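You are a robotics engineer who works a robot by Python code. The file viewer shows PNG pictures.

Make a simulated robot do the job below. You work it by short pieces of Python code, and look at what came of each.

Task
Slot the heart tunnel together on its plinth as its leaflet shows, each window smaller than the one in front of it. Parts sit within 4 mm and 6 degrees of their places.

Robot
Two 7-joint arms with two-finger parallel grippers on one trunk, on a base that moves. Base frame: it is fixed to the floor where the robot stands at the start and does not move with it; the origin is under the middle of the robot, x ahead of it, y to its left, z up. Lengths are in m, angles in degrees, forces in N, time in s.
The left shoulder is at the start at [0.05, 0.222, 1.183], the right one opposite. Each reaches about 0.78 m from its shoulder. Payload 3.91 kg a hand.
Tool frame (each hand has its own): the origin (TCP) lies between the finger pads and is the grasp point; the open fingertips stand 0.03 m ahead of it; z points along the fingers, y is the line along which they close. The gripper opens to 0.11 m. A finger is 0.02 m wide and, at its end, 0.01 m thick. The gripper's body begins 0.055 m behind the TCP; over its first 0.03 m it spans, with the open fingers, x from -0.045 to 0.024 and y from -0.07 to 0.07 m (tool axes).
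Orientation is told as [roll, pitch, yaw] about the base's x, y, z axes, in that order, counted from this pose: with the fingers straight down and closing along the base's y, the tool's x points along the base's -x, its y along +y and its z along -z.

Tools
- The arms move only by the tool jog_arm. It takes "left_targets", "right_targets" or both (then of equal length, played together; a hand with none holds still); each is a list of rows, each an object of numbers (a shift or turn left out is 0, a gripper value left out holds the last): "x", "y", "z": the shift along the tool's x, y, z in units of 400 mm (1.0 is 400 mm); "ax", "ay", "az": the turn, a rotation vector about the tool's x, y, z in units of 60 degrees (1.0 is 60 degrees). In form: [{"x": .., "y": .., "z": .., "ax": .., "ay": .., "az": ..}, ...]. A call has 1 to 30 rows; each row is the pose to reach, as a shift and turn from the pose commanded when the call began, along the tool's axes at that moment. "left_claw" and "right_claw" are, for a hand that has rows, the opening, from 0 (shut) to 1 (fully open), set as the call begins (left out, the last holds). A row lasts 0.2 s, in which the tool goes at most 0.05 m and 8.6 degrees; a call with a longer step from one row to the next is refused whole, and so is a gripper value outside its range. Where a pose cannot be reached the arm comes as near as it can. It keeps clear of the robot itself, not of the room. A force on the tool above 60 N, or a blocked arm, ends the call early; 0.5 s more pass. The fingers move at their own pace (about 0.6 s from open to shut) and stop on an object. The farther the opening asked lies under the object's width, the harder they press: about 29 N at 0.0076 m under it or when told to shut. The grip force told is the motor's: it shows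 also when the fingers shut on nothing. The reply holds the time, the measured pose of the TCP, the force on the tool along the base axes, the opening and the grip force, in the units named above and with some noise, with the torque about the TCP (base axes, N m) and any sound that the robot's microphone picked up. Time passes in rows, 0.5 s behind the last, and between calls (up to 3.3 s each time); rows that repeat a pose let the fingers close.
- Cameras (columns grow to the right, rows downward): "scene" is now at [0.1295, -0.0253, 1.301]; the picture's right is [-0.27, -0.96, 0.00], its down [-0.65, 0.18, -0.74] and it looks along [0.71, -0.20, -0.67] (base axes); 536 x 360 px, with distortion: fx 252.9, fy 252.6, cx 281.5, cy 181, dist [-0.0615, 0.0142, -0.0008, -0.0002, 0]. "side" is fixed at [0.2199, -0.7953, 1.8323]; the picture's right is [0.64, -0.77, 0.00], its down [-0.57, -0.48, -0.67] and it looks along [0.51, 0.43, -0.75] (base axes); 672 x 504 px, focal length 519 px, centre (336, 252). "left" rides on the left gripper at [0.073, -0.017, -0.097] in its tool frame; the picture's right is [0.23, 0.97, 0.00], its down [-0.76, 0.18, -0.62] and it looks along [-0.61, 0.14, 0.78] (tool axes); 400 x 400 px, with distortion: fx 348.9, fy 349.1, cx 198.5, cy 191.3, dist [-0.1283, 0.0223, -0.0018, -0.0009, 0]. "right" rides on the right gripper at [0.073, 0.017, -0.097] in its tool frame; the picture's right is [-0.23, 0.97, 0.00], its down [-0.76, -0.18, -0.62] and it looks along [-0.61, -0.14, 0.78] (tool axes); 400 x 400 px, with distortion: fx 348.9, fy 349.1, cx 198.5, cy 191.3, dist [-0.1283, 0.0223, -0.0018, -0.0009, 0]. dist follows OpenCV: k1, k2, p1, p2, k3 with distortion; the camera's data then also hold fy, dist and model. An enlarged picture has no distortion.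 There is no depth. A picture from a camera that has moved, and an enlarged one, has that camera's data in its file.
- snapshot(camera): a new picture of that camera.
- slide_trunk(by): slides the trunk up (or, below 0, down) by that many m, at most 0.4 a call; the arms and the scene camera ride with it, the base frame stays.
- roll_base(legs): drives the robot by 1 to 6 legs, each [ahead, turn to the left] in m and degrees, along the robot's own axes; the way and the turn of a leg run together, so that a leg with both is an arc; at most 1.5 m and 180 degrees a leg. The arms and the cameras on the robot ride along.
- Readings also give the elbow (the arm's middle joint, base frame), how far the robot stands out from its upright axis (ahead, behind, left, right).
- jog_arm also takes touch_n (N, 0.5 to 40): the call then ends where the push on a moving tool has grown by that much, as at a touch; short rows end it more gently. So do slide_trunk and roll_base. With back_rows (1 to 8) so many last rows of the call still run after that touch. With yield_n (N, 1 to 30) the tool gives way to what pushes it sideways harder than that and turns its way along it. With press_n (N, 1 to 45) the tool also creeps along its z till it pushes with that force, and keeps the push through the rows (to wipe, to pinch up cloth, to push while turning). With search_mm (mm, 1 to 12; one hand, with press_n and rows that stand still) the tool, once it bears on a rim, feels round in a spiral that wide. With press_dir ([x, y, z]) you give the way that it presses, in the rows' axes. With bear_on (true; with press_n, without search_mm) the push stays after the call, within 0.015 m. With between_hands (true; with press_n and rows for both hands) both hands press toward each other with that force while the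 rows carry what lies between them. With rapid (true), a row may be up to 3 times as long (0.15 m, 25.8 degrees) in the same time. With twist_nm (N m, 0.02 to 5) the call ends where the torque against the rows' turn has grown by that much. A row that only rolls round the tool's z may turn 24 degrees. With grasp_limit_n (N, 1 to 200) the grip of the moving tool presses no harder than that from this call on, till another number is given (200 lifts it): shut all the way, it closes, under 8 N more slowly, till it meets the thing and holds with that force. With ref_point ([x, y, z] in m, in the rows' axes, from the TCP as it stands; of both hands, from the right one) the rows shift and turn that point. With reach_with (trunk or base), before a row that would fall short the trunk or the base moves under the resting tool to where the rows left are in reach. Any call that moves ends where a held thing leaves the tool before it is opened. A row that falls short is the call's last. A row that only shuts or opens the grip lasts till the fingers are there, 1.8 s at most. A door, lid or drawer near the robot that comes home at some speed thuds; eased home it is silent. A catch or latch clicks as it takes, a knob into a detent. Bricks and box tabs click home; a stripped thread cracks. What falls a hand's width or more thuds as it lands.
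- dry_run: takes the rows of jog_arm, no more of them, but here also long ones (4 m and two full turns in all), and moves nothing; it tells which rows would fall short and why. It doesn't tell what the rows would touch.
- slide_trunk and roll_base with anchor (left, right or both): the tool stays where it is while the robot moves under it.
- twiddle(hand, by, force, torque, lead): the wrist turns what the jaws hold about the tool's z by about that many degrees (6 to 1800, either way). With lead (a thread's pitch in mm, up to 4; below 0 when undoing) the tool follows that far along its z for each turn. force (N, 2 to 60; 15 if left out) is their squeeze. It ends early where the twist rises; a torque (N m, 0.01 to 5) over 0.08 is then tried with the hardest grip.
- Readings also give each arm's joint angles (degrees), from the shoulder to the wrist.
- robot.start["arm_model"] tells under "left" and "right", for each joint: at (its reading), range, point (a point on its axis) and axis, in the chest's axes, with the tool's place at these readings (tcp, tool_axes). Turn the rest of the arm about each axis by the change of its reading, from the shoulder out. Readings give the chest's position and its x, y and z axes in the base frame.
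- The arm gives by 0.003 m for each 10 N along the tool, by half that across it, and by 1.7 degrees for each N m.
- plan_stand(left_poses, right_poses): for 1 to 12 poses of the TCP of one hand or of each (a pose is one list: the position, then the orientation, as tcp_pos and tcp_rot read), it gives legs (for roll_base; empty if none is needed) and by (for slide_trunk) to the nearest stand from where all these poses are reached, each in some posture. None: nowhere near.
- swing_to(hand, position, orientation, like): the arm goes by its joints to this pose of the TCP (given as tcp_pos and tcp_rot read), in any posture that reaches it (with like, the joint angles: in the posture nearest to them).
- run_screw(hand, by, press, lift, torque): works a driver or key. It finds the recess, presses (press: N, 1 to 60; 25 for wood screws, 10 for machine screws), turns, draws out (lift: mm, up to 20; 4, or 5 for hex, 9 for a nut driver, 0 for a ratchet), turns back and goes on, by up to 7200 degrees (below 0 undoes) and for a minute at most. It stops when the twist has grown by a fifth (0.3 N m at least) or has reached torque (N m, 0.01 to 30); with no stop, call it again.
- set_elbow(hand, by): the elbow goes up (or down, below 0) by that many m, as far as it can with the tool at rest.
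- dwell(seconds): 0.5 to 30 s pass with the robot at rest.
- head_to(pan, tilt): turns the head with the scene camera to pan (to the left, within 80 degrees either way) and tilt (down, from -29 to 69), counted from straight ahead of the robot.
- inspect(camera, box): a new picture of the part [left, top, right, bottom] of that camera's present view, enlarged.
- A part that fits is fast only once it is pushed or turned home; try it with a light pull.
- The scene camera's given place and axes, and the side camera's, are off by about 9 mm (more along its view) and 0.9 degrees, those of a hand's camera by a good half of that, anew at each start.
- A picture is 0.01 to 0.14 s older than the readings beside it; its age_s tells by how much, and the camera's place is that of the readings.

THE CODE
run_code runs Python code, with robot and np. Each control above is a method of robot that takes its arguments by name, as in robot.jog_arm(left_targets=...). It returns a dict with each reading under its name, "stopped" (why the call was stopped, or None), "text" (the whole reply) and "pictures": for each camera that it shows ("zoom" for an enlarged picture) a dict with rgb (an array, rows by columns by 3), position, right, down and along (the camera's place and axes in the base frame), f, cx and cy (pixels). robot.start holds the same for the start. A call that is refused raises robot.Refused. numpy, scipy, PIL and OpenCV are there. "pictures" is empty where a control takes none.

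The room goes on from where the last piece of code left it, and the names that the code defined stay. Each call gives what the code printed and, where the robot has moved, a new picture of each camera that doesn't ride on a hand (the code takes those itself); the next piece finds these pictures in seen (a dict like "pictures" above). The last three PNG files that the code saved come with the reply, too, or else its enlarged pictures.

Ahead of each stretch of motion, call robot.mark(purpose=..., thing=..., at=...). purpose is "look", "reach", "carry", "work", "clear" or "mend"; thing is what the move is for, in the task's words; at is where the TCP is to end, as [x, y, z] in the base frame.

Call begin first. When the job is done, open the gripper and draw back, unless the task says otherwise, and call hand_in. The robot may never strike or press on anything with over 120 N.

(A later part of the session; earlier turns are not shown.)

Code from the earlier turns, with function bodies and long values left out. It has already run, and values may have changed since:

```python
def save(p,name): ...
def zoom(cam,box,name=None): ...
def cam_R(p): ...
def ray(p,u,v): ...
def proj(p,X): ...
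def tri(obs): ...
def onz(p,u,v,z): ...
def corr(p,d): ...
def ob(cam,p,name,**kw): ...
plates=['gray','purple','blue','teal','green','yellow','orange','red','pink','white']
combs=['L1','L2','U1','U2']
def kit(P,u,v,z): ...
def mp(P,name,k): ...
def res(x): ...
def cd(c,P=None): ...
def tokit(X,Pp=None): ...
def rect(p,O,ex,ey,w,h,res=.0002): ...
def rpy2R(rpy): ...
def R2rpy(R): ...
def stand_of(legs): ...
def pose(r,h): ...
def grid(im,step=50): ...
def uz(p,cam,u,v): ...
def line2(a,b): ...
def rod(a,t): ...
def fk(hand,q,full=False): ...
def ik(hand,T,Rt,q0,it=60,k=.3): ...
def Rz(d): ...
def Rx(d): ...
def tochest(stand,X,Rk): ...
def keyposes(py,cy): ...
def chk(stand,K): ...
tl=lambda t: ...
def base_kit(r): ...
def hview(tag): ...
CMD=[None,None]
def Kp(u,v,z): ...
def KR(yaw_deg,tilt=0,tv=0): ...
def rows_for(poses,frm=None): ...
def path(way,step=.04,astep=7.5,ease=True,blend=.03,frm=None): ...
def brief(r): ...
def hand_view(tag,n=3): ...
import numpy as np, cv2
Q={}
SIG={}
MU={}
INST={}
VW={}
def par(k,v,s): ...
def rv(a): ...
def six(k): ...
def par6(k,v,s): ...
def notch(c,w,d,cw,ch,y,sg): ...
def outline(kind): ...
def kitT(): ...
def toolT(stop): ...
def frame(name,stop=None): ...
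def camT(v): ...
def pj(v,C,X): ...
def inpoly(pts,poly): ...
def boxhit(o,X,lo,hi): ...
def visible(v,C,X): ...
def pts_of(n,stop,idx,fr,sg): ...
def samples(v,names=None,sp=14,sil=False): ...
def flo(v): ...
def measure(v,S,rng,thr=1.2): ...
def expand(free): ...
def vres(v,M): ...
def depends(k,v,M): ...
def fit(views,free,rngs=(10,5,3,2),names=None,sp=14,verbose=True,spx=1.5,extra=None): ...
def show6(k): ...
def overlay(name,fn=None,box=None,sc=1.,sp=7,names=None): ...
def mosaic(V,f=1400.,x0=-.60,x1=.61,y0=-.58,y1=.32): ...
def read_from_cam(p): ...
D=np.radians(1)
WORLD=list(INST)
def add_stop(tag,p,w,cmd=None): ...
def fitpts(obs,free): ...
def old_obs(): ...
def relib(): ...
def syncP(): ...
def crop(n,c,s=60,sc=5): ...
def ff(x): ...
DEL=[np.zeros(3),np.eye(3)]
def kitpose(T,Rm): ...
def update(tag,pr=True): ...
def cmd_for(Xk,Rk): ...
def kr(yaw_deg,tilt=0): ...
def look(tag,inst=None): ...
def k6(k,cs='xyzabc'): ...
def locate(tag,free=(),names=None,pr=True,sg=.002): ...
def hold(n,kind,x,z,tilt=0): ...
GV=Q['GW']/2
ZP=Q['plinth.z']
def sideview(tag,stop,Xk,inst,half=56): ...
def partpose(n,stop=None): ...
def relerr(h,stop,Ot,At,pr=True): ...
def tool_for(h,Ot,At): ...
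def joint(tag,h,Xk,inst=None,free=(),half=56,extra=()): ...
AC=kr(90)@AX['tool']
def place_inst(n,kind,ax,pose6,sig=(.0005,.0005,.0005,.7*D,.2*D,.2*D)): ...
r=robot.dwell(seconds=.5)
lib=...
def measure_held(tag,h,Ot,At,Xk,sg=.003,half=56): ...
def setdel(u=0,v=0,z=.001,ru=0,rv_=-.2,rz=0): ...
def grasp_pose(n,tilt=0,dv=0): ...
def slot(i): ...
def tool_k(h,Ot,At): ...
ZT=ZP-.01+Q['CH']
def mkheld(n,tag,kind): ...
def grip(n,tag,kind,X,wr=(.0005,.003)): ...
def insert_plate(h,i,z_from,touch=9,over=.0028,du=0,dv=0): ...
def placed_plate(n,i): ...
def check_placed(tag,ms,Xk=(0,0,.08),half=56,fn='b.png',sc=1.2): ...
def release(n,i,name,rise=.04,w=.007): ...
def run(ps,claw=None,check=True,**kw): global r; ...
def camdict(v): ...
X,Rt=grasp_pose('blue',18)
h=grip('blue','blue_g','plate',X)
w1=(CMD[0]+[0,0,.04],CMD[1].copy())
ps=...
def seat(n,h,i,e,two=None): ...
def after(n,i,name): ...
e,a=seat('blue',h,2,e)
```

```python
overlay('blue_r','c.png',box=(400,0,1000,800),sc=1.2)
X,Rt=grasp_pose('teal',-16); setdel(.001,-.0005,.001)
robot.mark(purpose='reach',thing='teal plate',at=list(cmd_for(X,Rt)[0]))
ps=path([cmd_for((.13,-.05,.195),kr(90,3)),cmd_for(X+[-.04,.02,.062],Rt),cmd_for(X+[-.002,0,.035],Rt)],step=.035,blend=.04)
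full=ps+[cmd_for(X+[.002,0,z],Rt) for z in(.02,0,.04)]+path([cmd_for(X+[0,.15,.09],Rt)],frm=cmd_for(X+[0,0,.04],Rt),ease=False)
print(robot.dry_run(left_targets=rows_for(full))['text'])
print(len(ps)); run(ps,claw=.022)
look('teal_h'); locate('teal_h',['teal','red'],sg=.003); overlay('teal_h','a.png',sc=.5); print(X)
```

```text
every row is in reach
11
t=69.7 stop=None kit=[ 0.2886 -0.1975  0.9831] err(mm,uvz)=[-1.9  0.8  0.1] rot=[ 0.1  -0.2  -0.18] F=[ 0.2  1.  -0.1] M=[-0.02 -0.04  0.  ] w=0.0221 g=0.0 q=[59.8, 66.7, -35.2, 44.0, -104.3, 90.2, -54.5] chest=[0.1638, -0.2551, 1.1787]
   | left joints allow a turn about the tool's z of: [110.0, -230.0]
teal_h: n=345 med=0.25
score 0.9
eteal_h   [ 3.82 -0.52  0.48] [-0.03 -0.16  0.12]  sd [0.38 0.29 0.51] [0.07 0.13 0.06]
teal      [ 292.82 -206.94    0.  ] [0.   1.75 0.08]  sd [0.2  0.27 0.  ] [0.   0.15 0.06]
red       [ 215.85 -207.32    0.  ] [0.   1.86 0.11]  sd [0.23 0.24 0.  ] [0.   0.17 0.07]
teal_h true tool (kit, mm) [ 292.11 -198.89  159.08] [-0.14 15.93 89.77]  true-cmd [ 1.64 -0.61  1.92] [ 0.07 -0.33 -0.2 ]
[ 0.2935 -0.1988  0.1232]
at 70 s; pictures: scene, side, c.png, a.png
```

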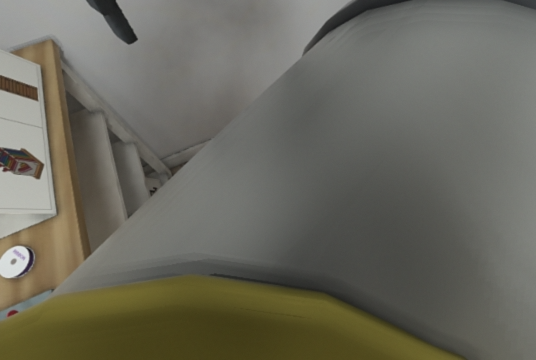

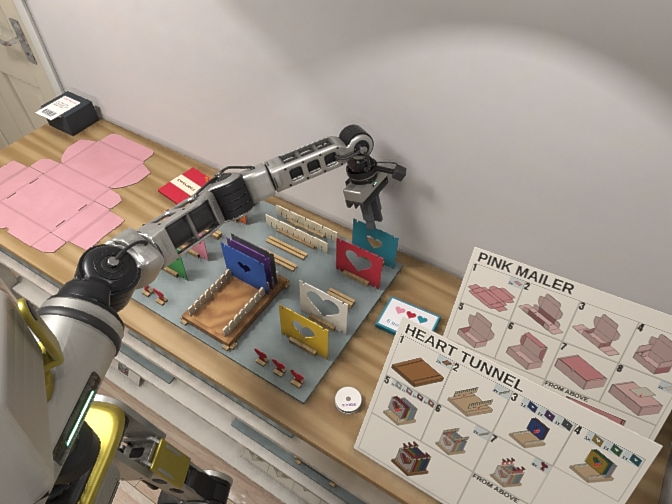

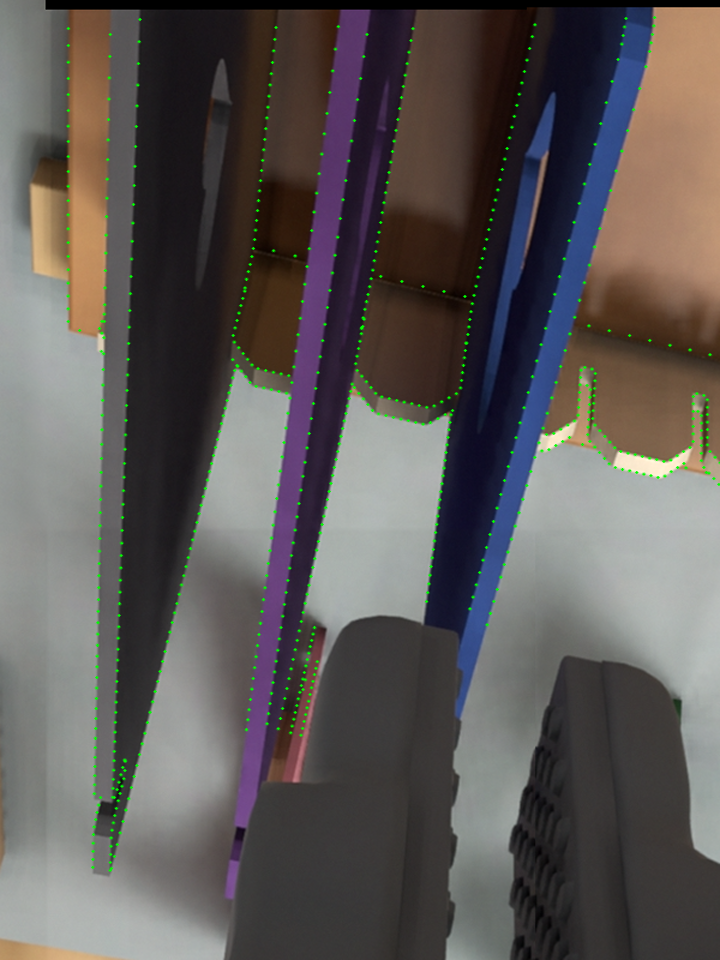

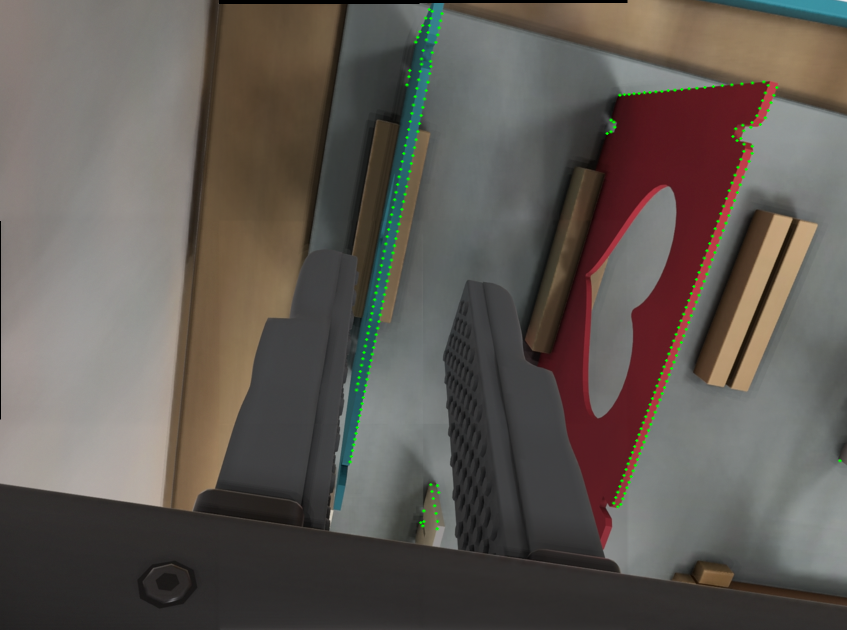

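```python
X,Rt=grasp_pose('teal',-16); X[0]+=.0002
run(path([cmd_for(X+[0,0,.02],Rt),cmd_for(X,Rt)],step=.015,blend=.006))
look('teal_g'); locate('teal_g',['teal'],sg=.002)
h=grip('teal','teal_g','plate',X)
robot.mark(purpose='carry',thing='teal plate',at=list(tool_for(h,(slot(3),0,ZP),AC)[0]))
w1=(CMD[0]+[0,0,.04],CMD[1].copy()); setdel(-.0005,-.001,.001)
ps=path([w1,tool_for(h,(.288,-.16,.07),AC),tool_for(h,(.265,-.05,.10),AC),tool_for(h,(.125,0,.155),AC),tool_for(h,(slot(3)-.002,0,.157),AC),tool_for(h,(slot(3),0,ZT+.004),AC)],step=.032,blend=.025)
print(len(ps)); run(ps)
e,a=measure_held('teal_p',h,(slot(3),0,ZT),AC,(slot(3),0,.09)); overlay('teal_p','a.png',sc=.5); overlay('teal_ps','b.png',sc=1.2)
```

```text
t=70.9 stop=None kit=[ 0.2918 -0.1984  0.946 ] err(mm,uvz)=[ 0.1 -0.4 -1.1] rot=[-0.23 -0.14  0.17] F=[-0.9  0.2  0. ] M=[-0.   -0.02  0.02] w=0.0221 g=0.1 q=[55.4, 65.4, -35.1, 41.4, -102.4, 85.2, -56.3] chest=[0.1638, -0.2551, 1.1786]
   | left joints allow a turn about the tool's z of: [110.0, -230.0]
teal_g: n=311 med=0.17
score 0.93
eteal_g   [ 4.62 -0.59  1.12] [-0.03 -0.09  0.09]  sd [0.34 0.21 0.39] [0.07 0.1  0.05]
teal      [ 293.3  -207.05    0.  ] [0.   1.84 0.09]  sd [0.23 0.17 0.  ] [0.   0.1  0.05]
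teal_g true tool (kit, mm) [ 295.47 -197.61  121.78] [ 0.07 16.3  90.37]  true-cmd [3.79 0.45 0.53] [-0.23 -0.27  0.16]
t=71.5 stop=None kit=[ 0.2892 -0.1974  0.9467] err(mm,uvz)=[-0.6  0.7 -0.4] rot=[-0.23 -0.24  0.19] F=[ 0.1 -0.3  0.2] M=[ 0.01 -0.01 -0.06] w=0.0009 g=29.5 q=[54.5, 66.1, -34.9, 43.0, -101.9, 85.1, -55.4] chest=[0.1639, -0.2552, 1.1787]
   | left joints allow a turn about the tool's z of: [110.0, -230.0]
held at [-25.1  -0.1 119.5] -16.3
20
t=76.0 stop=None kit=[0.0279 0.0101 0.9978] err(mm,uvz)=[-0.3 -0.4  0.7] rot=[-0.   -0.05 -0.02] F=[ 0.4 -0.2 -0.1] M=[-0.06 -0.   -0.01] w=0.0008 g=29.5 q=[80.8, 142.0, -87.6, 129.4, -75.8, 70.3, -40.2] chest=[0.1642, -0.2546, 1.1782]
   | left joints allow a turn about the tool's z of: [130.0, -240.0]
teal_p: n=1062 med=0.22; teal_ps: n=588 med=0.21
teal@h    [-24.72  -0.03 118.96] [ 0.21  0.1  -0.54]  sd [0.13 0.04 0.16] [0.03 0.1  0.05]
teal_p true tool (kit, mm) [ 26.87  11.62 172.78] [-0.09 16.16 89.75]  true-cmd [-1.3   1.18  1.56] [ 0.14 -0.23 -0.03]
part minus target (u,v,z mm) [-0.5   2.25  5.19] rot (u,v,z deg) [ 0.03 -0.14  0.35]
at 76 s; pictures: scene, side, a.png, b.png
```

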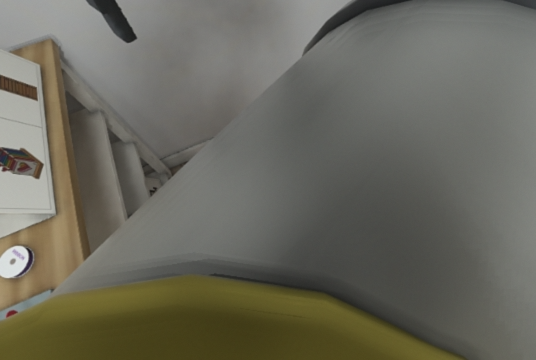

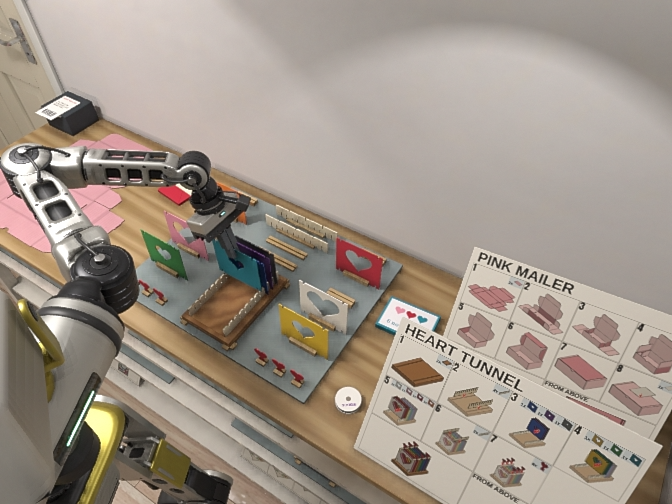

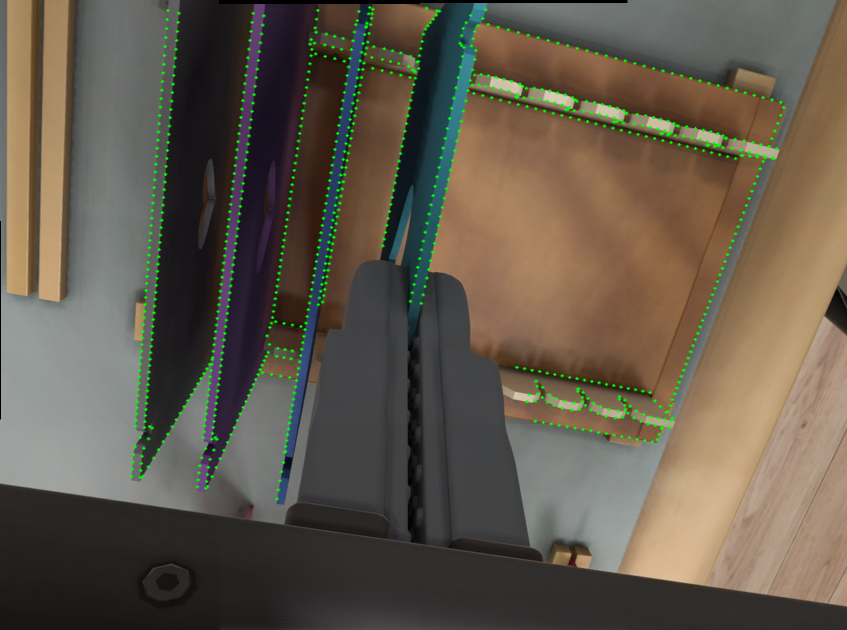

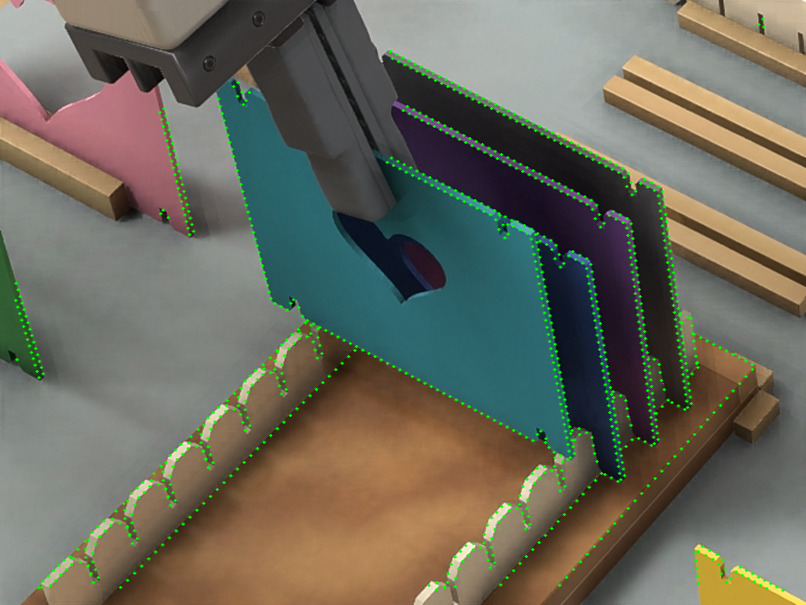

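```python
e,a=seat('teal',h,3,e)
if e[2]<.0015: after('teal',3,'teal plate')
```

```text
t=77.5 stop=None kit=[0.0293 0.0089 0.9764] err(mm,uvz)=[ 0.3  0.7 -1. ] rot=[ 0.03  0.   -0.12] F=[-0.1  0.1  0.2] M=[-0.02  0.06  0.01] w=0.0008 g=29.1 q=[80.7, 140.6, -92.0, 129.0, -78.5, 66.7, -40.4] chest=[0.1642, -0.2545, 1.1782]
   | left joints allow a turn about the tool's z of: [130.0, -280.0]
teal_m: n=891 med=0.35; teal_ms: n=568 med=0.37
teal@h    [-24.65   0.11 118.77] [ 0.1  -0.01 -0.56]  sd [0.15 0.05 0.19] [0.03 0.12 0.05]
teal_m true tool (kit, mm) [ 28.43   9.67 151.26] [ 0.19 16.34 89.38]  true-cmd [-0.59  1.41 -0.33] [-0.02 -0.1  -0.12]
part minus target (u,v,z mm) [  0.27  -0.09 -16.1 ] rot (u,v,z deg) [-0.03  0.24 -0.11]
t=78.8 stop=None kit=[0.0282 0.0098 0.9668] err(mm,uvz)=[-0.2  1.6  1.8] rot=[-0.01  0.06 -0.27] F=[0.2 1.2 8. ] M=[ 0.09 -0.01 -0.01] w=0.0008 g=29.0 q=[80.6, 140.1, -94.3, 129.0, -80.1, 64.7, -40.3] chest=[0.1633, -0.2545, 1.178]
   | left joints allow a turn about the tool's z of: [130.0, -310.0]
teal_i: n=896 med=0.46; teal_is: n=521 med=0.40
teal@h    [-23.38   0.06 119.18] [ 0.14  0.03 -0.55]  sd [0.21 0.05 0.22] [0.03 0.17 0.06]
teal_i true tool (kit, mm) [ 27.53  10.05 141.38] [-0.08 16.23 89.28]  true-cmd [-0.83  1.79  2.21] [ 0.06 -0.12 -0.26]
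part minus target (u,v,z mm) [-0.05 -0.81  0.29] rot (u,v,z deg) [ 0.03 -0.06 -0.14]
t=79.9 stop=None kit=[0.0268 0.0086 1.0044] err(mm,uvz)=[-1.6  0.3 -0.6] rot=[-0.01  0.06 -0.27] F=[ 1.   1.4 -0.5] M=[ 0.03 -0.01 -0.02] w=0.0076 g=0.0 q=[80.9, 141.7, -86.3, 129.5, -75.3, 71.2, -39.9] chest=[0.1632, -0.2544, 1.1795]
   | left joints allow a turn about the tool's z of: [130.0, -230.0]
teal_r: n=768 med=0.40
score 0.76
eteal_r   [ 0.93  0.88 -0.14] [-0.04 -0.12  0.07]  sd [0.04 0.18 0.08] [0.07 0.02 0.02]
teal_r true tool (kit, mm) [ 26.98  11.02 179.84] [-0.13 16.21 89.26]  true-cmd [-1.37  2.76  0.67] [ 0.08 -0.17 -0.27]
teal_rc: n=337 med=0.24; teal_r: n=538 med=0.24
purple@p  [63.79 -0.18 20.84] [ 0.21 -0.07  0.04]  sd [0.04 0.19 0.21] [0.14 0.02 0.03]
blue@p    [45.98 -0.39 20.52] [ 0.07 -0.04 -0.08]  sd [0.04 0.19 0.2 ] [0.15 0.02 0.04]
teal@p    [27.42 -0.82 20.46] [ 0.02  0.12 -0.09]  sd [0.05 0.18 0.15] [0.13 0.03 0.05]
at 80 s; pictures: scene, side, b.png, a.png
```

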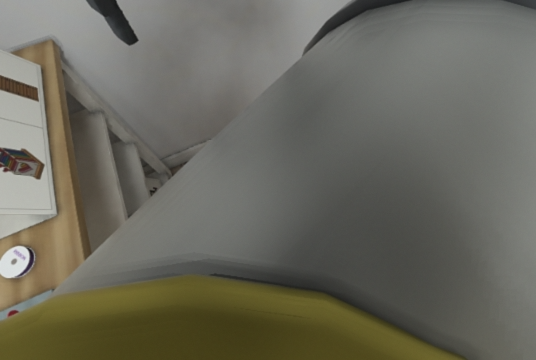

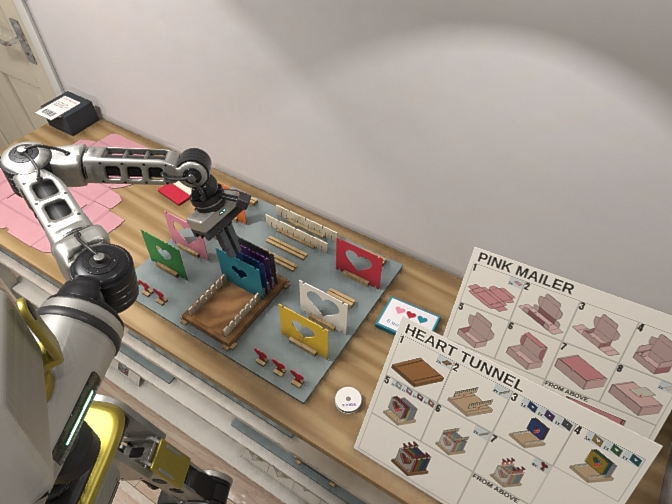

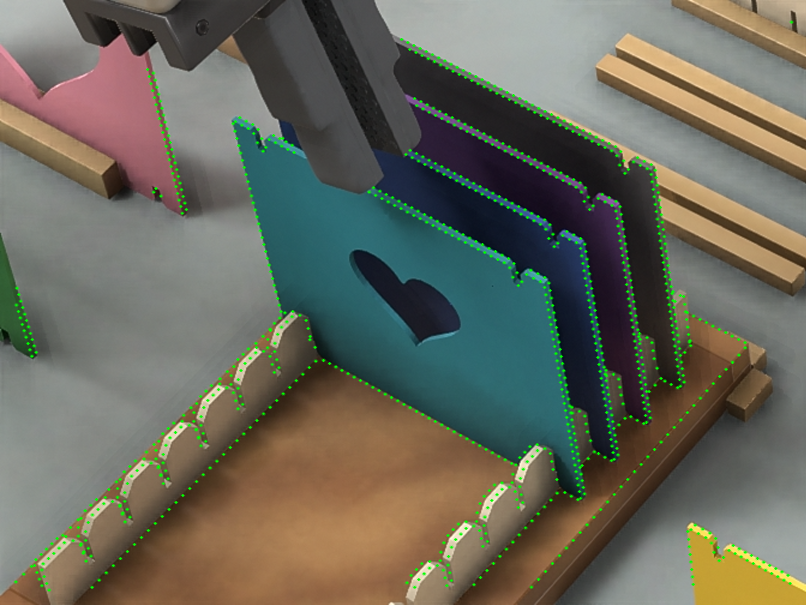

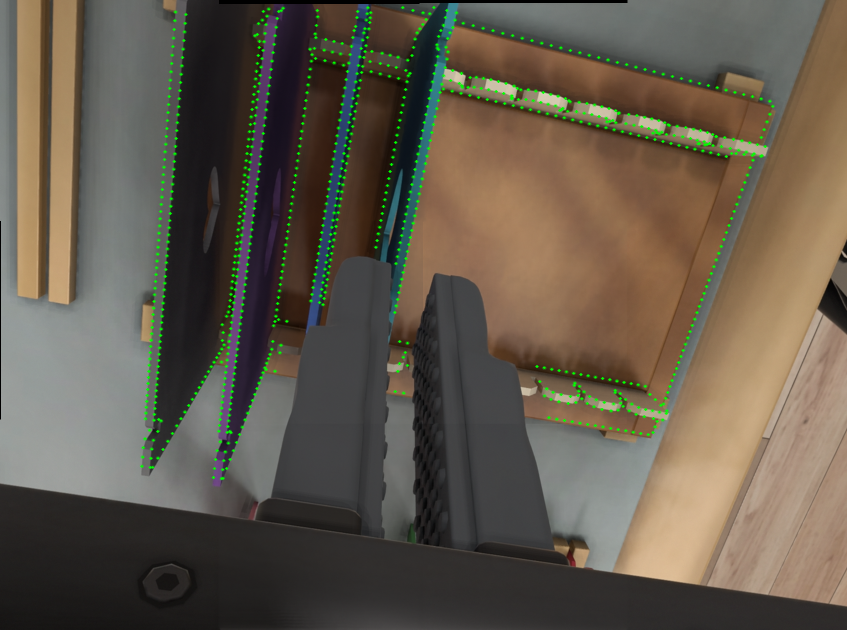

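```python
lib=lib.replace("T,R=toolT(stop) if I['ax']=='tool' else kitT()","T,R=toolT(stop) if I['ax']=='tool' else (tunT() if on_tun(name) else kitT())")
lib=lib.replace("if '.' not in k or b=='kit': return True","if '.' not in k or b in('kit','tun'): return True")
lib+=r'''
def on_tun(n): return n in('plinth','gL','gR') or n.endswith('@p')
def tunT():
    T,R=kitT(); k=six('tun'); return T+R@k[:3],R@rv(k[3:])
'''
relib(); par6('tun',[0]*6,[.001,.001,0,0,0,.5*D])
NAMES=lambda inst:[n for n in inst if n not in('gL','gR')]
sideview('teal_rc2','teal_r',(-.02,0,.04),WORLD,66)
TUN=[n for n in WORLD if on_tun(n) and n not in('gL','gR')]
print(coarse(['teal_rc2','teal_rc'],k6('tun','xyc'),[.001,.001,.4*D],['plinth','L1@p','L2@p'],Rg=30,N=1000))
fit(['teal_rc2','teal_rc'],['tun'],rngs=(4,3,2),names=['plinth','L1@p','L2@p'],sp=8); show6('tun')
pp=[k+'@p' for k in plates[:4]]
for m in pp: Q[m+'.y']=0; Q[m+'.c']=0
locate('teal_r',names=['plinth','L1@p','L2@p'])
for m in pp: coarse(['teal_r'],[m+'.b'],[1.*D],[m],Rg=40,N=300)
fit(['teal_r','teal_rc2','teal_rc'],['tun','eteal_r']+pp,rngs=(4,3,2),names=NAMES(WORLD),sp=8)
for k in ['tun']+pp: show6(k)
overlay('teal_r','a.png',sc=.6); overlay('teal_rc2','b.png',sc=1.5)
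```

```text
0.838616107792035
teal_rc2: n=288 med=0.42; teal_rc: n=206 med=0.47
tun       [ 0.1  -1.16  0.  ] [0.  0.  0.1]  sd [0.07 0.07 0.  ] [0.   0.   0.06]
teal_r: n=337 med=0.43
score 0.78
eteal_r   [ 1.48 -0.19  0.2 ] [-0.03 -0.09  0.16]  sd [0.3  0.24 0.21] [0.09 0.1  0.02]
teal_r true tool (kit, mm) [ 27.38   9.89 180.18] [-0.1  16.2  89.35]  true-cmd [-0.97  1.63  1.01] [ 0.09 -0.13 -0.19]
teal_r: n=1180 med=0.21; teal_rc2: n=697 med=0.23; teal_rc: n=728 med=0.19
tun       [ 0.09 -1.21  0.  ] [0.   0.   0.04]  sd [0.06 0.06 0.  ] [0.   0.   0.04]
gray@p    [82.08  0.63 20.69] [ 0.05 -0.18 -0.05]  sd [0.1  0.17 0.29] [0.11 0.06 0.04]
purple@p  [63.89  0.54 20.72] [-0.03 -0.18 -0.06]  sd [0.07 0.16 0.27] [0.12 0.05 0.03]
blue@p    [46.03  0.58 20.65] [-0.02 -0.16 -0.14]  sd [0.06 0.18 0.25] [0.14 0.05 0.04]
teal@p    [27.46  0.21 20.68] [-0.06  0.   -0.13]  sd [0.07 0.15 0.19] [0.1  0.05 0.05]
at 80 s; pictures: a.png, b.png
```

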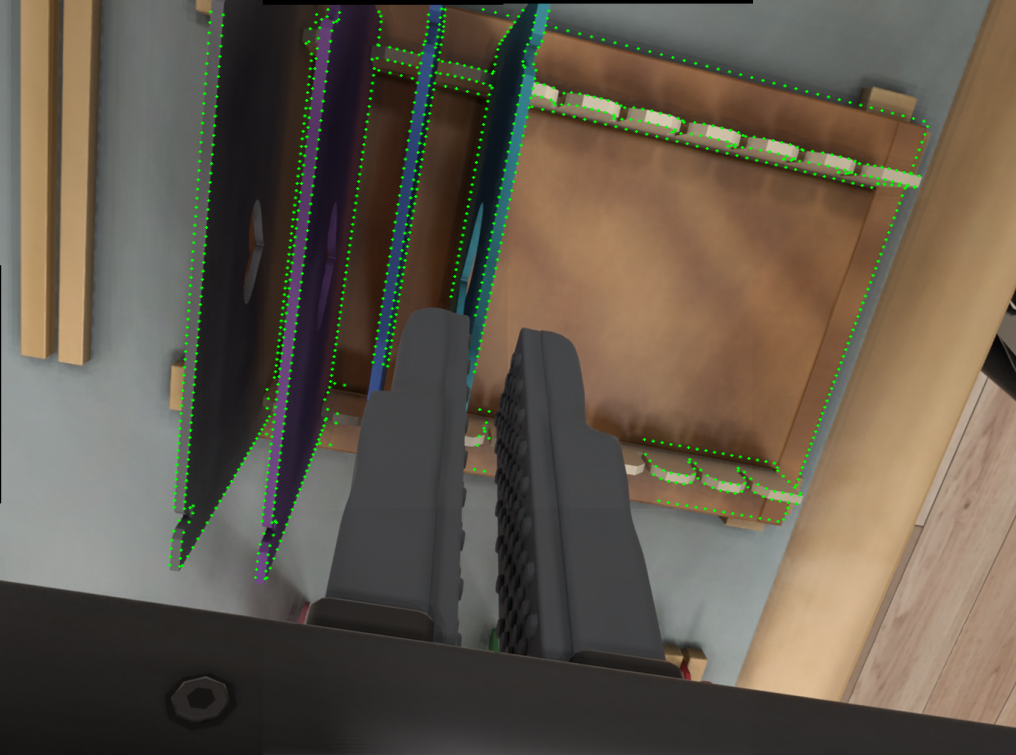

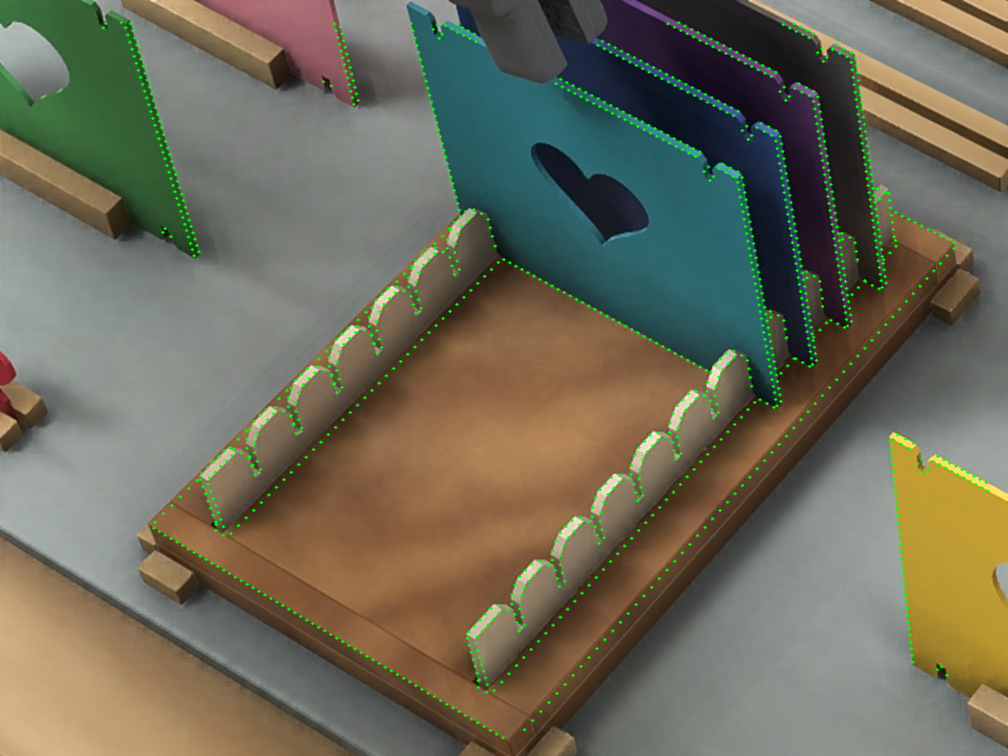

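```python
vs=['teal_r','teal_rc2','teal_rc']
for m in ['L1@p','L2@p']:
    for c,s_ in zip('xyzabc',(.0003,.0002,.0002,.8*D,.1*D,.1*D)): SIG[m+'.'+c]=s_
print(coarse(['teal_rc2'],k6('tun','xyc'),[.001,.001,.4*D],['plinth'],Rg=30,N=2000)); show6('tun')
fit(vs,['tun','eteal_r','L1@p','L2@p']+pp,rngs=(6,5,4,3,2),names=NAMES(WORLD),sp=8)
for k in ['tun','L1@p','L2@p']+pp: show6(k)
overlay('teal_r','a.png',box=(700,0,1694,950),sc=1.1); overlay('teal_rc2','b.png',box=(60,100,672,504),sc=2)
```

```text
0.8957384172844688
tun       [0.2  0.14 0.  ] [ 0.    0.   -0.07]  sd [0.06 0.06 0.  ] [0.   0.   0.04]
teal_r: n=1120 med=0.18; teal_rc2: n=722 med=0.23; teal_rc: n=735 med=0.17
tun       [0.51 0.13 0.  ] [ 0.    0.   -0.05]  sd [0.1  0.07 0.  ] [0.   0.   0.05]
L1@p      [ 0.23 51.43  9.91] [ 1.67 -0.04  0.04]  sd [0.1  0.16 0.15] [0.3  0.09 0.05]
L2@p      [  0.85 -51.43  10.08] [-1.35  0.05  0.02]  sd [0.16 0.15 0.18] [0.26 0.1  0.05]
gray@p    [82.12 -0.15 19.96] [ 0.06 -0.17  0.01]  sd [0.11 0.18 0.28] [0.11 0.06 0.05]
purple@p  [63.86 -0.27 20.16] [ 0.04 -0.19  0.01]  sd [0.08 0.14 0.25] [0.1  0.05 0.04]
blue@p    [45.97 -0.18 20.21] [ 0.11 -0.18 -0.07]  sd [0.08 0.18 0.25] [0.13 0.05 0.05]
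teal@p    [27.38 -0.65 20.25] [ 0.04 -0.04 -0.03]  sd [0.08 0.14 0.19] [0.1  0.05 0.05]
at 80 s; pictures: a.png, b.png
```

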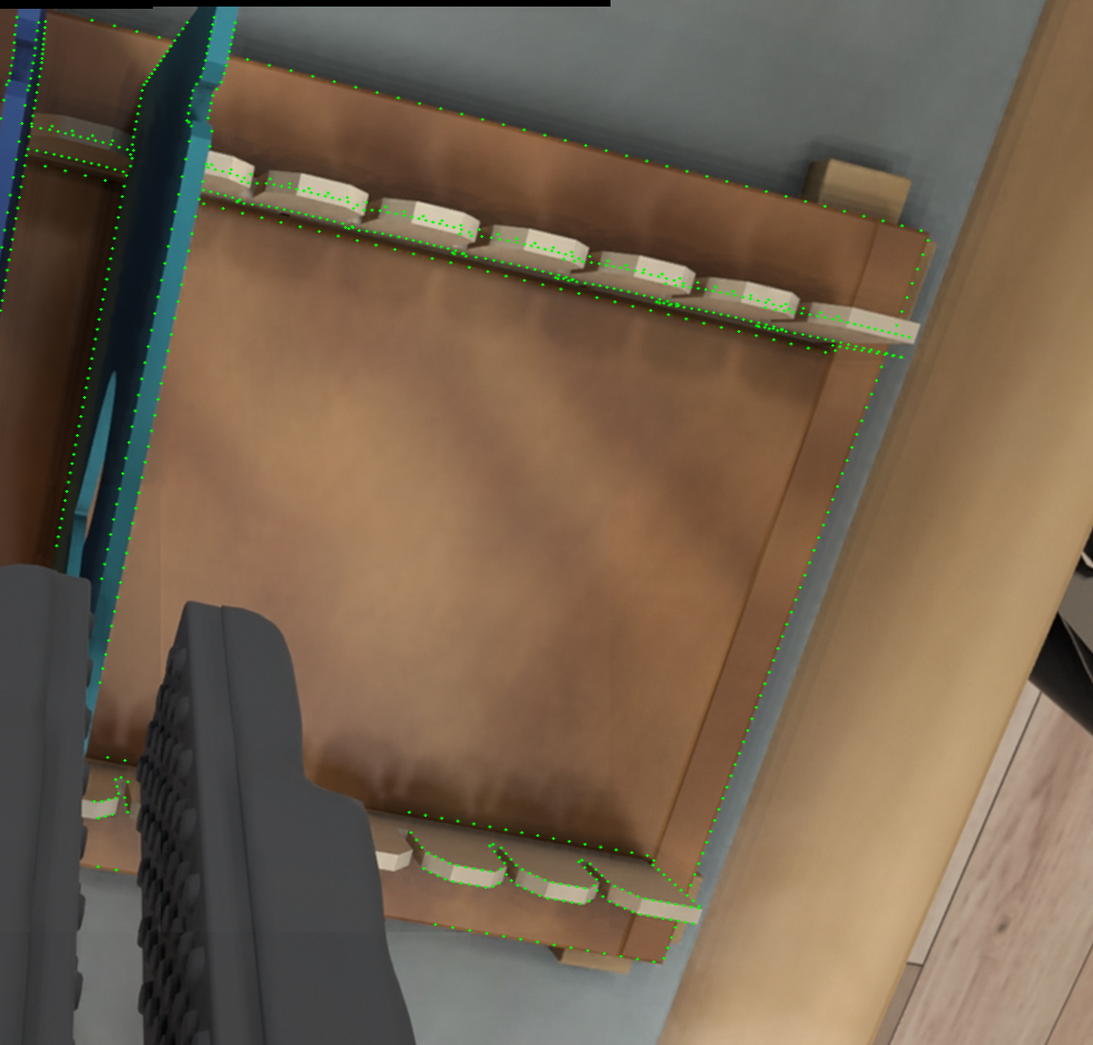

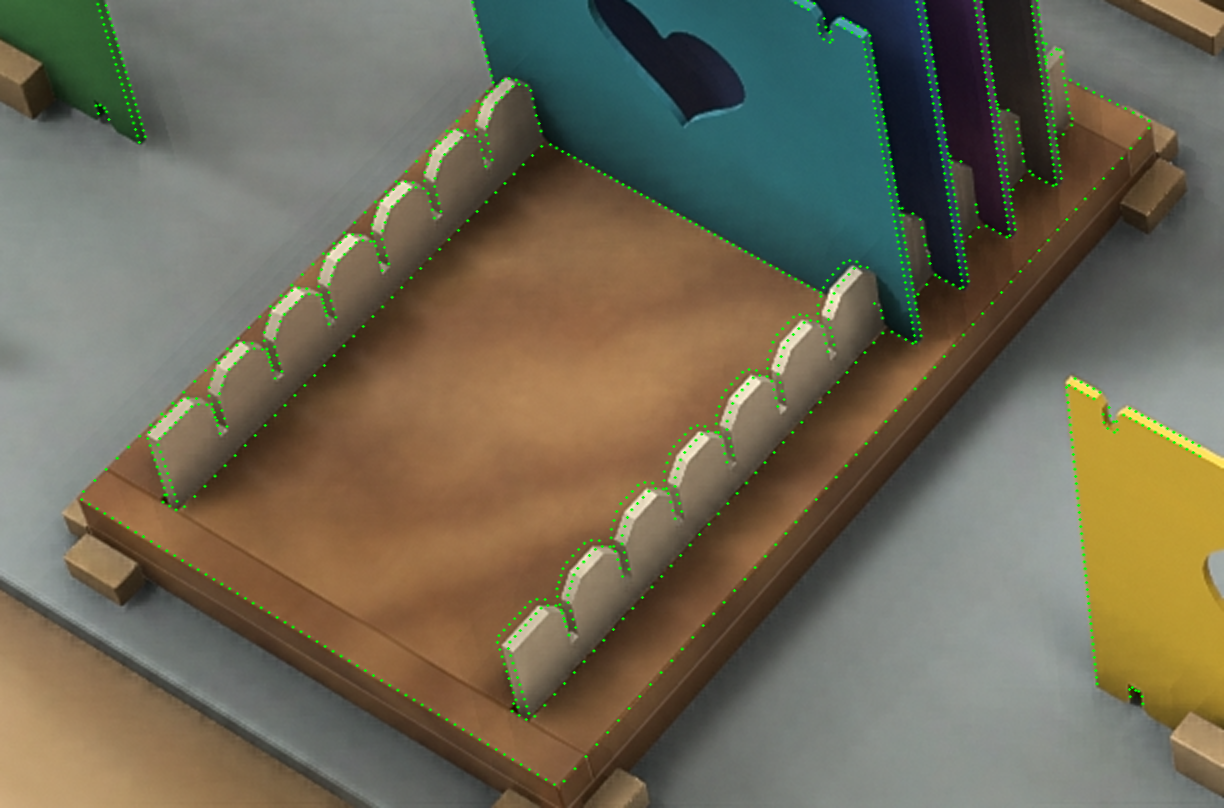

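```python
par6('tun',[0]*6,[0]*6)
for m,sv in(('L1@p',1),('L2@p',-1)): Q[m+'.x']=.00025; Q[m+'.a']=1.7*D; SIG[m+'.a']=1.2*D
fit(vs,['eteal_r','L1@p','L2@p']+pp,rngs=(4,3,2,2),names=NAMES(WORLD),sp=8)
for k in ['L1@p','L2@p']+pp: show6(k)
update('teal_r')
def loose(tag,views=None):
    "refit the leans of the placed parts that this picture shows"
    v=VW[tag]; ms=[n for n in v['inst'] if n.endswith('@p') and sum(len(s['idx']) for s in samples(v,[n],10))>12]; ks=[]
    for m in ms:
        k=m+('.a' if INST[m]['ax']=='long' else '.b'); coarse(views or[tag],[k],[1.5*D],[m],Rg=45,N=200); ks+=[k,m+'.y']
    return ks
def locate(tag,free=(),names=None,pr=True,sg=.002):
    v=VW[tag]; names=names or NAMES(v['inst']); fixed=[n for n in names if INST[n]['ax']!='tool']
    s=coarse([tag],k6('e'+tag),[sg]*3+[.1*D]*3,fixed); ks=loose(tag); s=coarse([tag],k6('e'+tag),[sg/3]*3+[.1*D]*3,fixed); ks=loose(tag); v['loose']=ks
    fit([tag],['e'+tag]+list(free)+ks,rngs=(5,4,3,2),names=names,sp=10,verbose=pr)
    if pr:
        print('score',round(s,2)); show6('e'+tag)
        for f in free:
            if f not in Q: show6(f)
    update(tag,pr)
def webv(): return float(np.mean([Q[m+'.y']-s*GV-Q[m+'.a']*.018 for m,s in(('L1@p',1),('L2@p',-1))]))
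def measure_held(tag,h,Ot,At,Xk,sg=.003,half=56):
    look(tag,WORLD+[h]); locate(tag,[h],sg=sg,pr=False); sideview(tag+'s',tag,Xk,WORLD+[h],half)
    fit([tag,tag+'s'],['e'+tag,h]+VW[tag]['loose'],rngs=(3,2,2),names=NAMES(WORLD+[h]),sp=10); show6(h); update(tag)
    print('comb leans',np.degrees([Q['L1@p.a'],Q['L2@p.a']]).round(2),'web v',round(webv()*1000,2))
    return relerr(h,tag,np.array(Ot,float),At)
print(webv())
bu,bv,bh=base_kit(r); print(bu,bv,bh,tokit(r['chest position']))
tl=lambda t:kr(90,t)
for hd in(-44,-40):
    chk((-.4795,-.049,hd,1.179-.826),[('green',(-.014,.207,.121),tl(0)),('greenup',(-.014,.15,.2),tl(0)),('yellow',(-.014,-.207,.121),tl(0)),('orange',(.216,.207,.121),tl(0)),('red',(.216,-.2,.123),tl(-16)),('redov',(-.045,0.01,.275),tl(-16)),('reds',(-.045,0.01,.142),tl(-16)),('pinks',(-.063,0,.142),tl(0)),('pinkh',(-.063,0,.18),tl(0)),('white',(.062,-.207,.121),tl(12)),('whites',(-.082,-.006,.142),tl(12)),('whiteh',(-.082,-.006,.18),tl(12))])
```

```text
teal_r: n=1226 med=0.17; teal_rc2: n=747 med=0.22; teal_rc: n=765 med=0.20
L1@p      [ 0.59 51.44 10.  ] [ 1.47 -0.    0.02]  sd [0.08 0.16 0.15] [0.31 0.09 0.05]
L2@p      [  0.41 -51.46  10.27] [ 2.13  0.04 -0.  ]  sd [0.09 0.13 0.12] [0.21 0.08 0.03]
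gray@p    [81.27 -0.87 19.84] [-0.18  0.53 -0.07]  sd [0.09 0.2  0.29] [0.13 0.06 0.05]
purple@p  [64.19 -0.27 20.3 ] [ 0.02 -0.13 -0.01]  sd [0.07 0.13 0.25] [0.1  0.05 0.04]
blue@p    [46.28 -0.22 20.35] [ 0.09 -0.13 -0.09]  sd [0.06 0.17 0.25] [0.13 0.05 0.05]
teal@p    [27.69 -0.69 20.45] [ 0.04  0.   -0.07]  sd [0.07 0.14 0.18] [0.1  0.05 0.04]
teal_r true tool (kit, mm) [ 27.     9.7  180.55] [-0.23 16.16 89.24]  true-cmd [-1.35  1.44  1.39] [ 0.13 -0.27 -0.26]
-0.0005762987707699377
-0.47073964165369386 -0.05107438685090761 -65.18440126719068 [-0.4731 -0.0506  1.1795]
(-0.4795, -0.049, -44, 0.3530000000000001)
   green      [ 80. 129. -95. 125. -92.  76. -50.] 0.0 18
   greenup    [ 79. 123. -76. 129. -82.  91. -39.] 0.0 15
   yellow     [ 87.  48. -94. 103. -93.  84.   9.] 0.0 31
   orange     [ 85.  88. -94.  62. -86.  82. -73.] 0.0 33
   red        [ 85.  43. -92.  46. -78.  73. -45.] 0.0 42
   redov      [ 93. 103. -67. 134. -68.  93. -12.] 0.0 10
   reds       [ 87. 108. -95. 138. -91.  69. -16.] 0.0 6
   pinks      [ 86.  93. -92. 140. -94.  86.   1.] 0.0 4
   pinkh      [ 89.  93. -85. 140. -87.  93.   1.] 0.0 4
   white      [  93.   39. -104.   78.  -87.   91.   -7.] 0.0 24
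   whites     [  94.   81. -100.  139.  -92.   97.   13.] 0.0 5
   whiteh     [ 103.   81. -101.  139.  -84.  102.   13.] 0.0 5
(-0.4795, -0.049, -40, 0.3530000000000001)
   green      [ 84. 122. -96. 124. -93.  79. -48.] 0.0 20
   greenup    [ 78. 115. -74. 128. -83.  91. -36.] 0.0 16
   yellow     [ 87.  42. -94.  98. -93.  85.   7.] 0.0 30
   orange     [ 86.  82. -94.  59. -86.  83. -73.] 0.0 32
   red        [ 85.  33. -91.  37. -78.  74. -49.] 0.0 35
   redov      [ 98.  96. -73. 132. -70.  93. -10.] 0.0 12
   reds       [ 87. 100. -94. 136. -91.  69. -14.] 0.0 8
   pinks      [ 87.  86. -92. 137. -94.  87.   1.] 0.0 7
   pinkh      [ 92.  86. -88. 137. -87.  93.   1.] 0.0 7
   white      [  93.   32. -104.   73.  -86.   91.  -10.] 0.0 24
   whites     [  98.   74. -105.  136.  -91.   95.   12.] 0.0 8
   whiteh     [ 110.   73. -108.  136.  -83.   98.   12.] 0.0 8
at 80 s; pictures: none, as the robot has not moved
```

```python
def reset_placed(ms):
    for m in ms:
        for c in 'xyzac': Q[m+'.'+c]=MU[m+'.'+c]
reset_placed(['gray@p']); Q['gray@p.b']=-.17*D
def turn_base(deg,thing):
    global r
    c0=np.array(r['chest position']); A0=np.array(r['chest axes']).T; h0=np.arctan2(A0[1,0],A0[0,0])
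    robot.mark(purpose='reach',thing=thing,at=list(c0+Rz(deg)@(CMD[0]-c0)))
    r=robot.roll_base(legs=[[0,deg]]); c1=np.array(r['chest position']); A1=np.array(r['chest axes']).T; h1=np.arctan2(A1[1,0],A1[0,0]); Rr=Rz(np.degrees(h1-h0))
    c1[2]=c0[2]; CMD[:]=[c1+Rr@(CMD[0]-c0),Rr@CMD[1]]; DEL[0]=Rr@DEL[0]; DEL[1]=Rr@DEL[1]@Rr.T; brief(r); print(base_kit(r),tokit(r['chest position']))
turn_base(27,'green plate')
look('green_h'); locate('green_h',sg=.003); overlay('green_h','a.png',sc=.5)
```

```text
t=81.8 stop=None kit=[-0.0535  0.2299  1.0056] err(mm,uvz)=[-0.6  0.9  0.6] rot=[ 0.01 -0.04  0.3 ] F=[-0.   0.4  0. ] M=[-0.02 -0.02  0.02] w=0.0076 g=0.1 q=[80.8, 141.9, -86.4, 129.5, -75.4, 71.0, -39.6] chest=[0.1632, -0.2546, 1.1795]
(np.float64(-0.4719992586528378), np.float64(-0.05069575112165392), np.float64(-38.084401267190685)) [-0.4731 -0.0508  1.1795]
green_h: n=160 med=0.27
score 0.94
egreen_h  [-1.06  2.46  0.83] [-0.   -0.16  0.03]  sd [0.09 0.37 0.63] [0.12 0.06 0.04]
green_h true tool (kit, mm) [-56.02 232.42 179.97] [ -0.15  16.3  116.6 ]  true-cmd [-3.16  3.44  0.8 ] [ 0.08 -0.17  0.12]
at 82 s; pictures: scene, side, a.png
```

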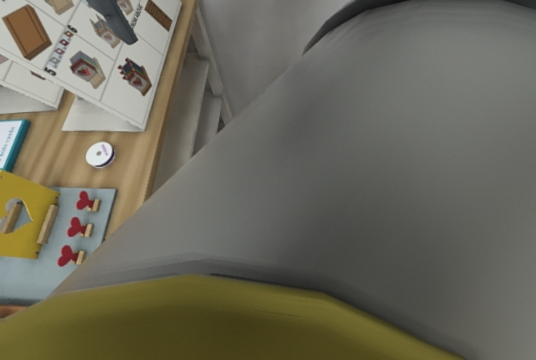

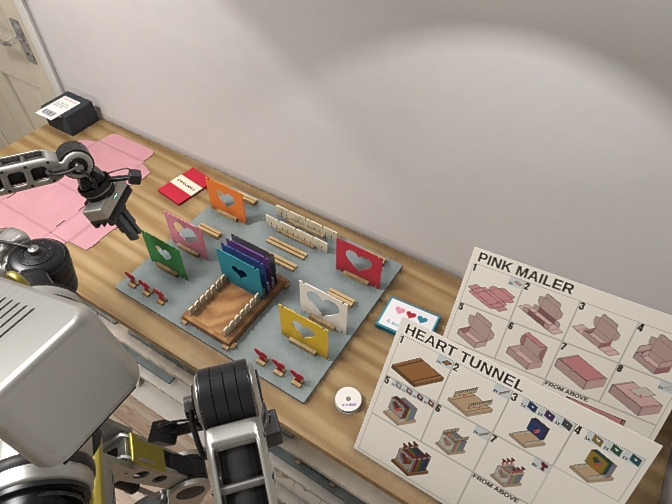

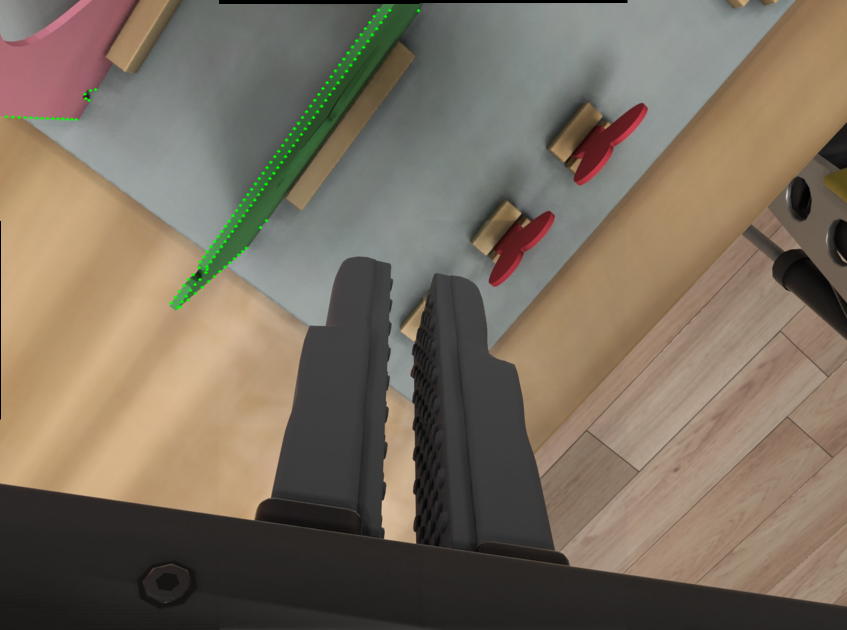

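```python
X,Rt=grasp_pose('green'); X[0]+=.0002; setdel(-.002,.002,.001,0,-.2,.1)
robot.mark(purpose='reach',thing='green plate',at=list(cmd_for(X,Rt)[0]))
run(path([cmd_for(X+[0,0,.045],Rt),cmd_for(X,Rt)],step=.03,blend=.015),claw=.026)
look('green_g'); locate('green_g',['green'],sg=.003); overlay('green_g','c.png',sc=.4)
h=grip('green','green_g','plate',X)
robot.mark(purpose='carry',thing='green plate',at=list(tool_for(h,(slot(4),0,ZP),AC)[0]))
w1=(CMD[0]+[0,0,.04],CMD[1].copy()); setdel(-.001,0,.0015,0,-.2,.1)
ps=path([w1,tool_for(h,(-.014,.155,.068),AC),tool_for(h,(-.005,.03,.072),AC),tool_for(h,(slot(4),0,.072),AC),tool_for(h,(slot(4),0,ZT+.004),AC)],step=.028,blend=.02)
print(len(ps)); run(ps)
e,a=measure_held('green_p',h,(slot(4),0,ZT),AC,(slot(4),0,.09)); overlay('green_p','a.png',sc=.5); overlay('green_ps','b.png',sc=1.2)
```

```text
t=83.7 stop=None kit=[-0.0128  0.2056  0.9432] err(mm,uvz)=[-0.3  0.8 -3. ] rot=[-0.1  -0.1   0.22] F=[ 0.5  0.7 -0.7] M=[ 0.01 -0.01 -0.03] w=0.0257 g=0.0 q=[69.8, 119.6, -87.7, 124.5, -90.4, 71.8, -46.5] chest=[0.1629, -0.2542, 1.1787]
   | left joints allow a turn about the tool's z of: [120.0, -210.0]
green_g: n=246 med=0.15
score 0.87
egreen_g  [-1.33  1.57  2.64] [-0.03 -0.12 -0.05]  sd [0.18 0.38 0.81] [0.13 0.07 0.08]
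green     [-15.21 206.83   0.  ] [0.   1.57 0.02]  sd [0.21 0.28 0.  ] [0.   0.1  0.08]
green_g true tool (kit, mm) [-14.57 206.88 120.69] [-0.09  0.07 90.06]  true-cmd [-2.    2.1   0.37] [-0.07 -0.29  0.16]
t=84.7 stop=None kit=[-0.0118  0.205   0.9454] err(mm,uvz)=[ 0.7  0.2 -0.8] rot=[-0.1  -0.1   0.22] F=[0.  0.2 1.5] M=[ 0.01  0.03 -0.03] w=0.0007 g=29.1 q=[69.9, 119.6, -87.6, 124.5, -90.3, 72.0, -46.6] chest=[0.1628, -0.2543, 1.1787]
   | left joints allow a turn about the tool's z of: [120.0, -210.0]
held at [ -0.1   0.2 120.7] -0.07
12
t=87.5 stop=None kit=[0.0094 0.0021 0.9939] err(mm,uvz)=[-1.2  2.1 -1.6] rot=[ 0.07 -0.1   0.42] F=[-0.5  0.1  0.7] M=[ 0.03 -0.01  0.01] w=0.0007 g=29.1 q=[69.2, 80.6, -67.0, 121.9, -91.4, 93.8, -11.1] chest=[0.1627, -0.2554, 1.181]
   | left joints allow a turn about the tool's z of: [160.0, -180.0]
green_p: n=1158 med=0.24; green_ps: n=594 med=0.20
green@h   [  0.38   0.38 119.59] [-0.08 -0.02 -0.23]  sd [0.19 0.03 0.18] [0.02 0.11 0.05]
green_p true tool (kit, mm) [  9.15   2.61 168.99] [-0.01  0.14 90.03]  true-cmd [-1.41  2.57 -0.65] [-0.07 -0.21  0.33]
comb leans [1.77 2.26] web v -0.68
part minus target (u,v,z mm) [-0.55  1.94  2.95] rot (u,v,z deg) [-0.05  0.08  0.26]
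at 88 s; pictures: scene, side, c.png, a.png, b.png
```

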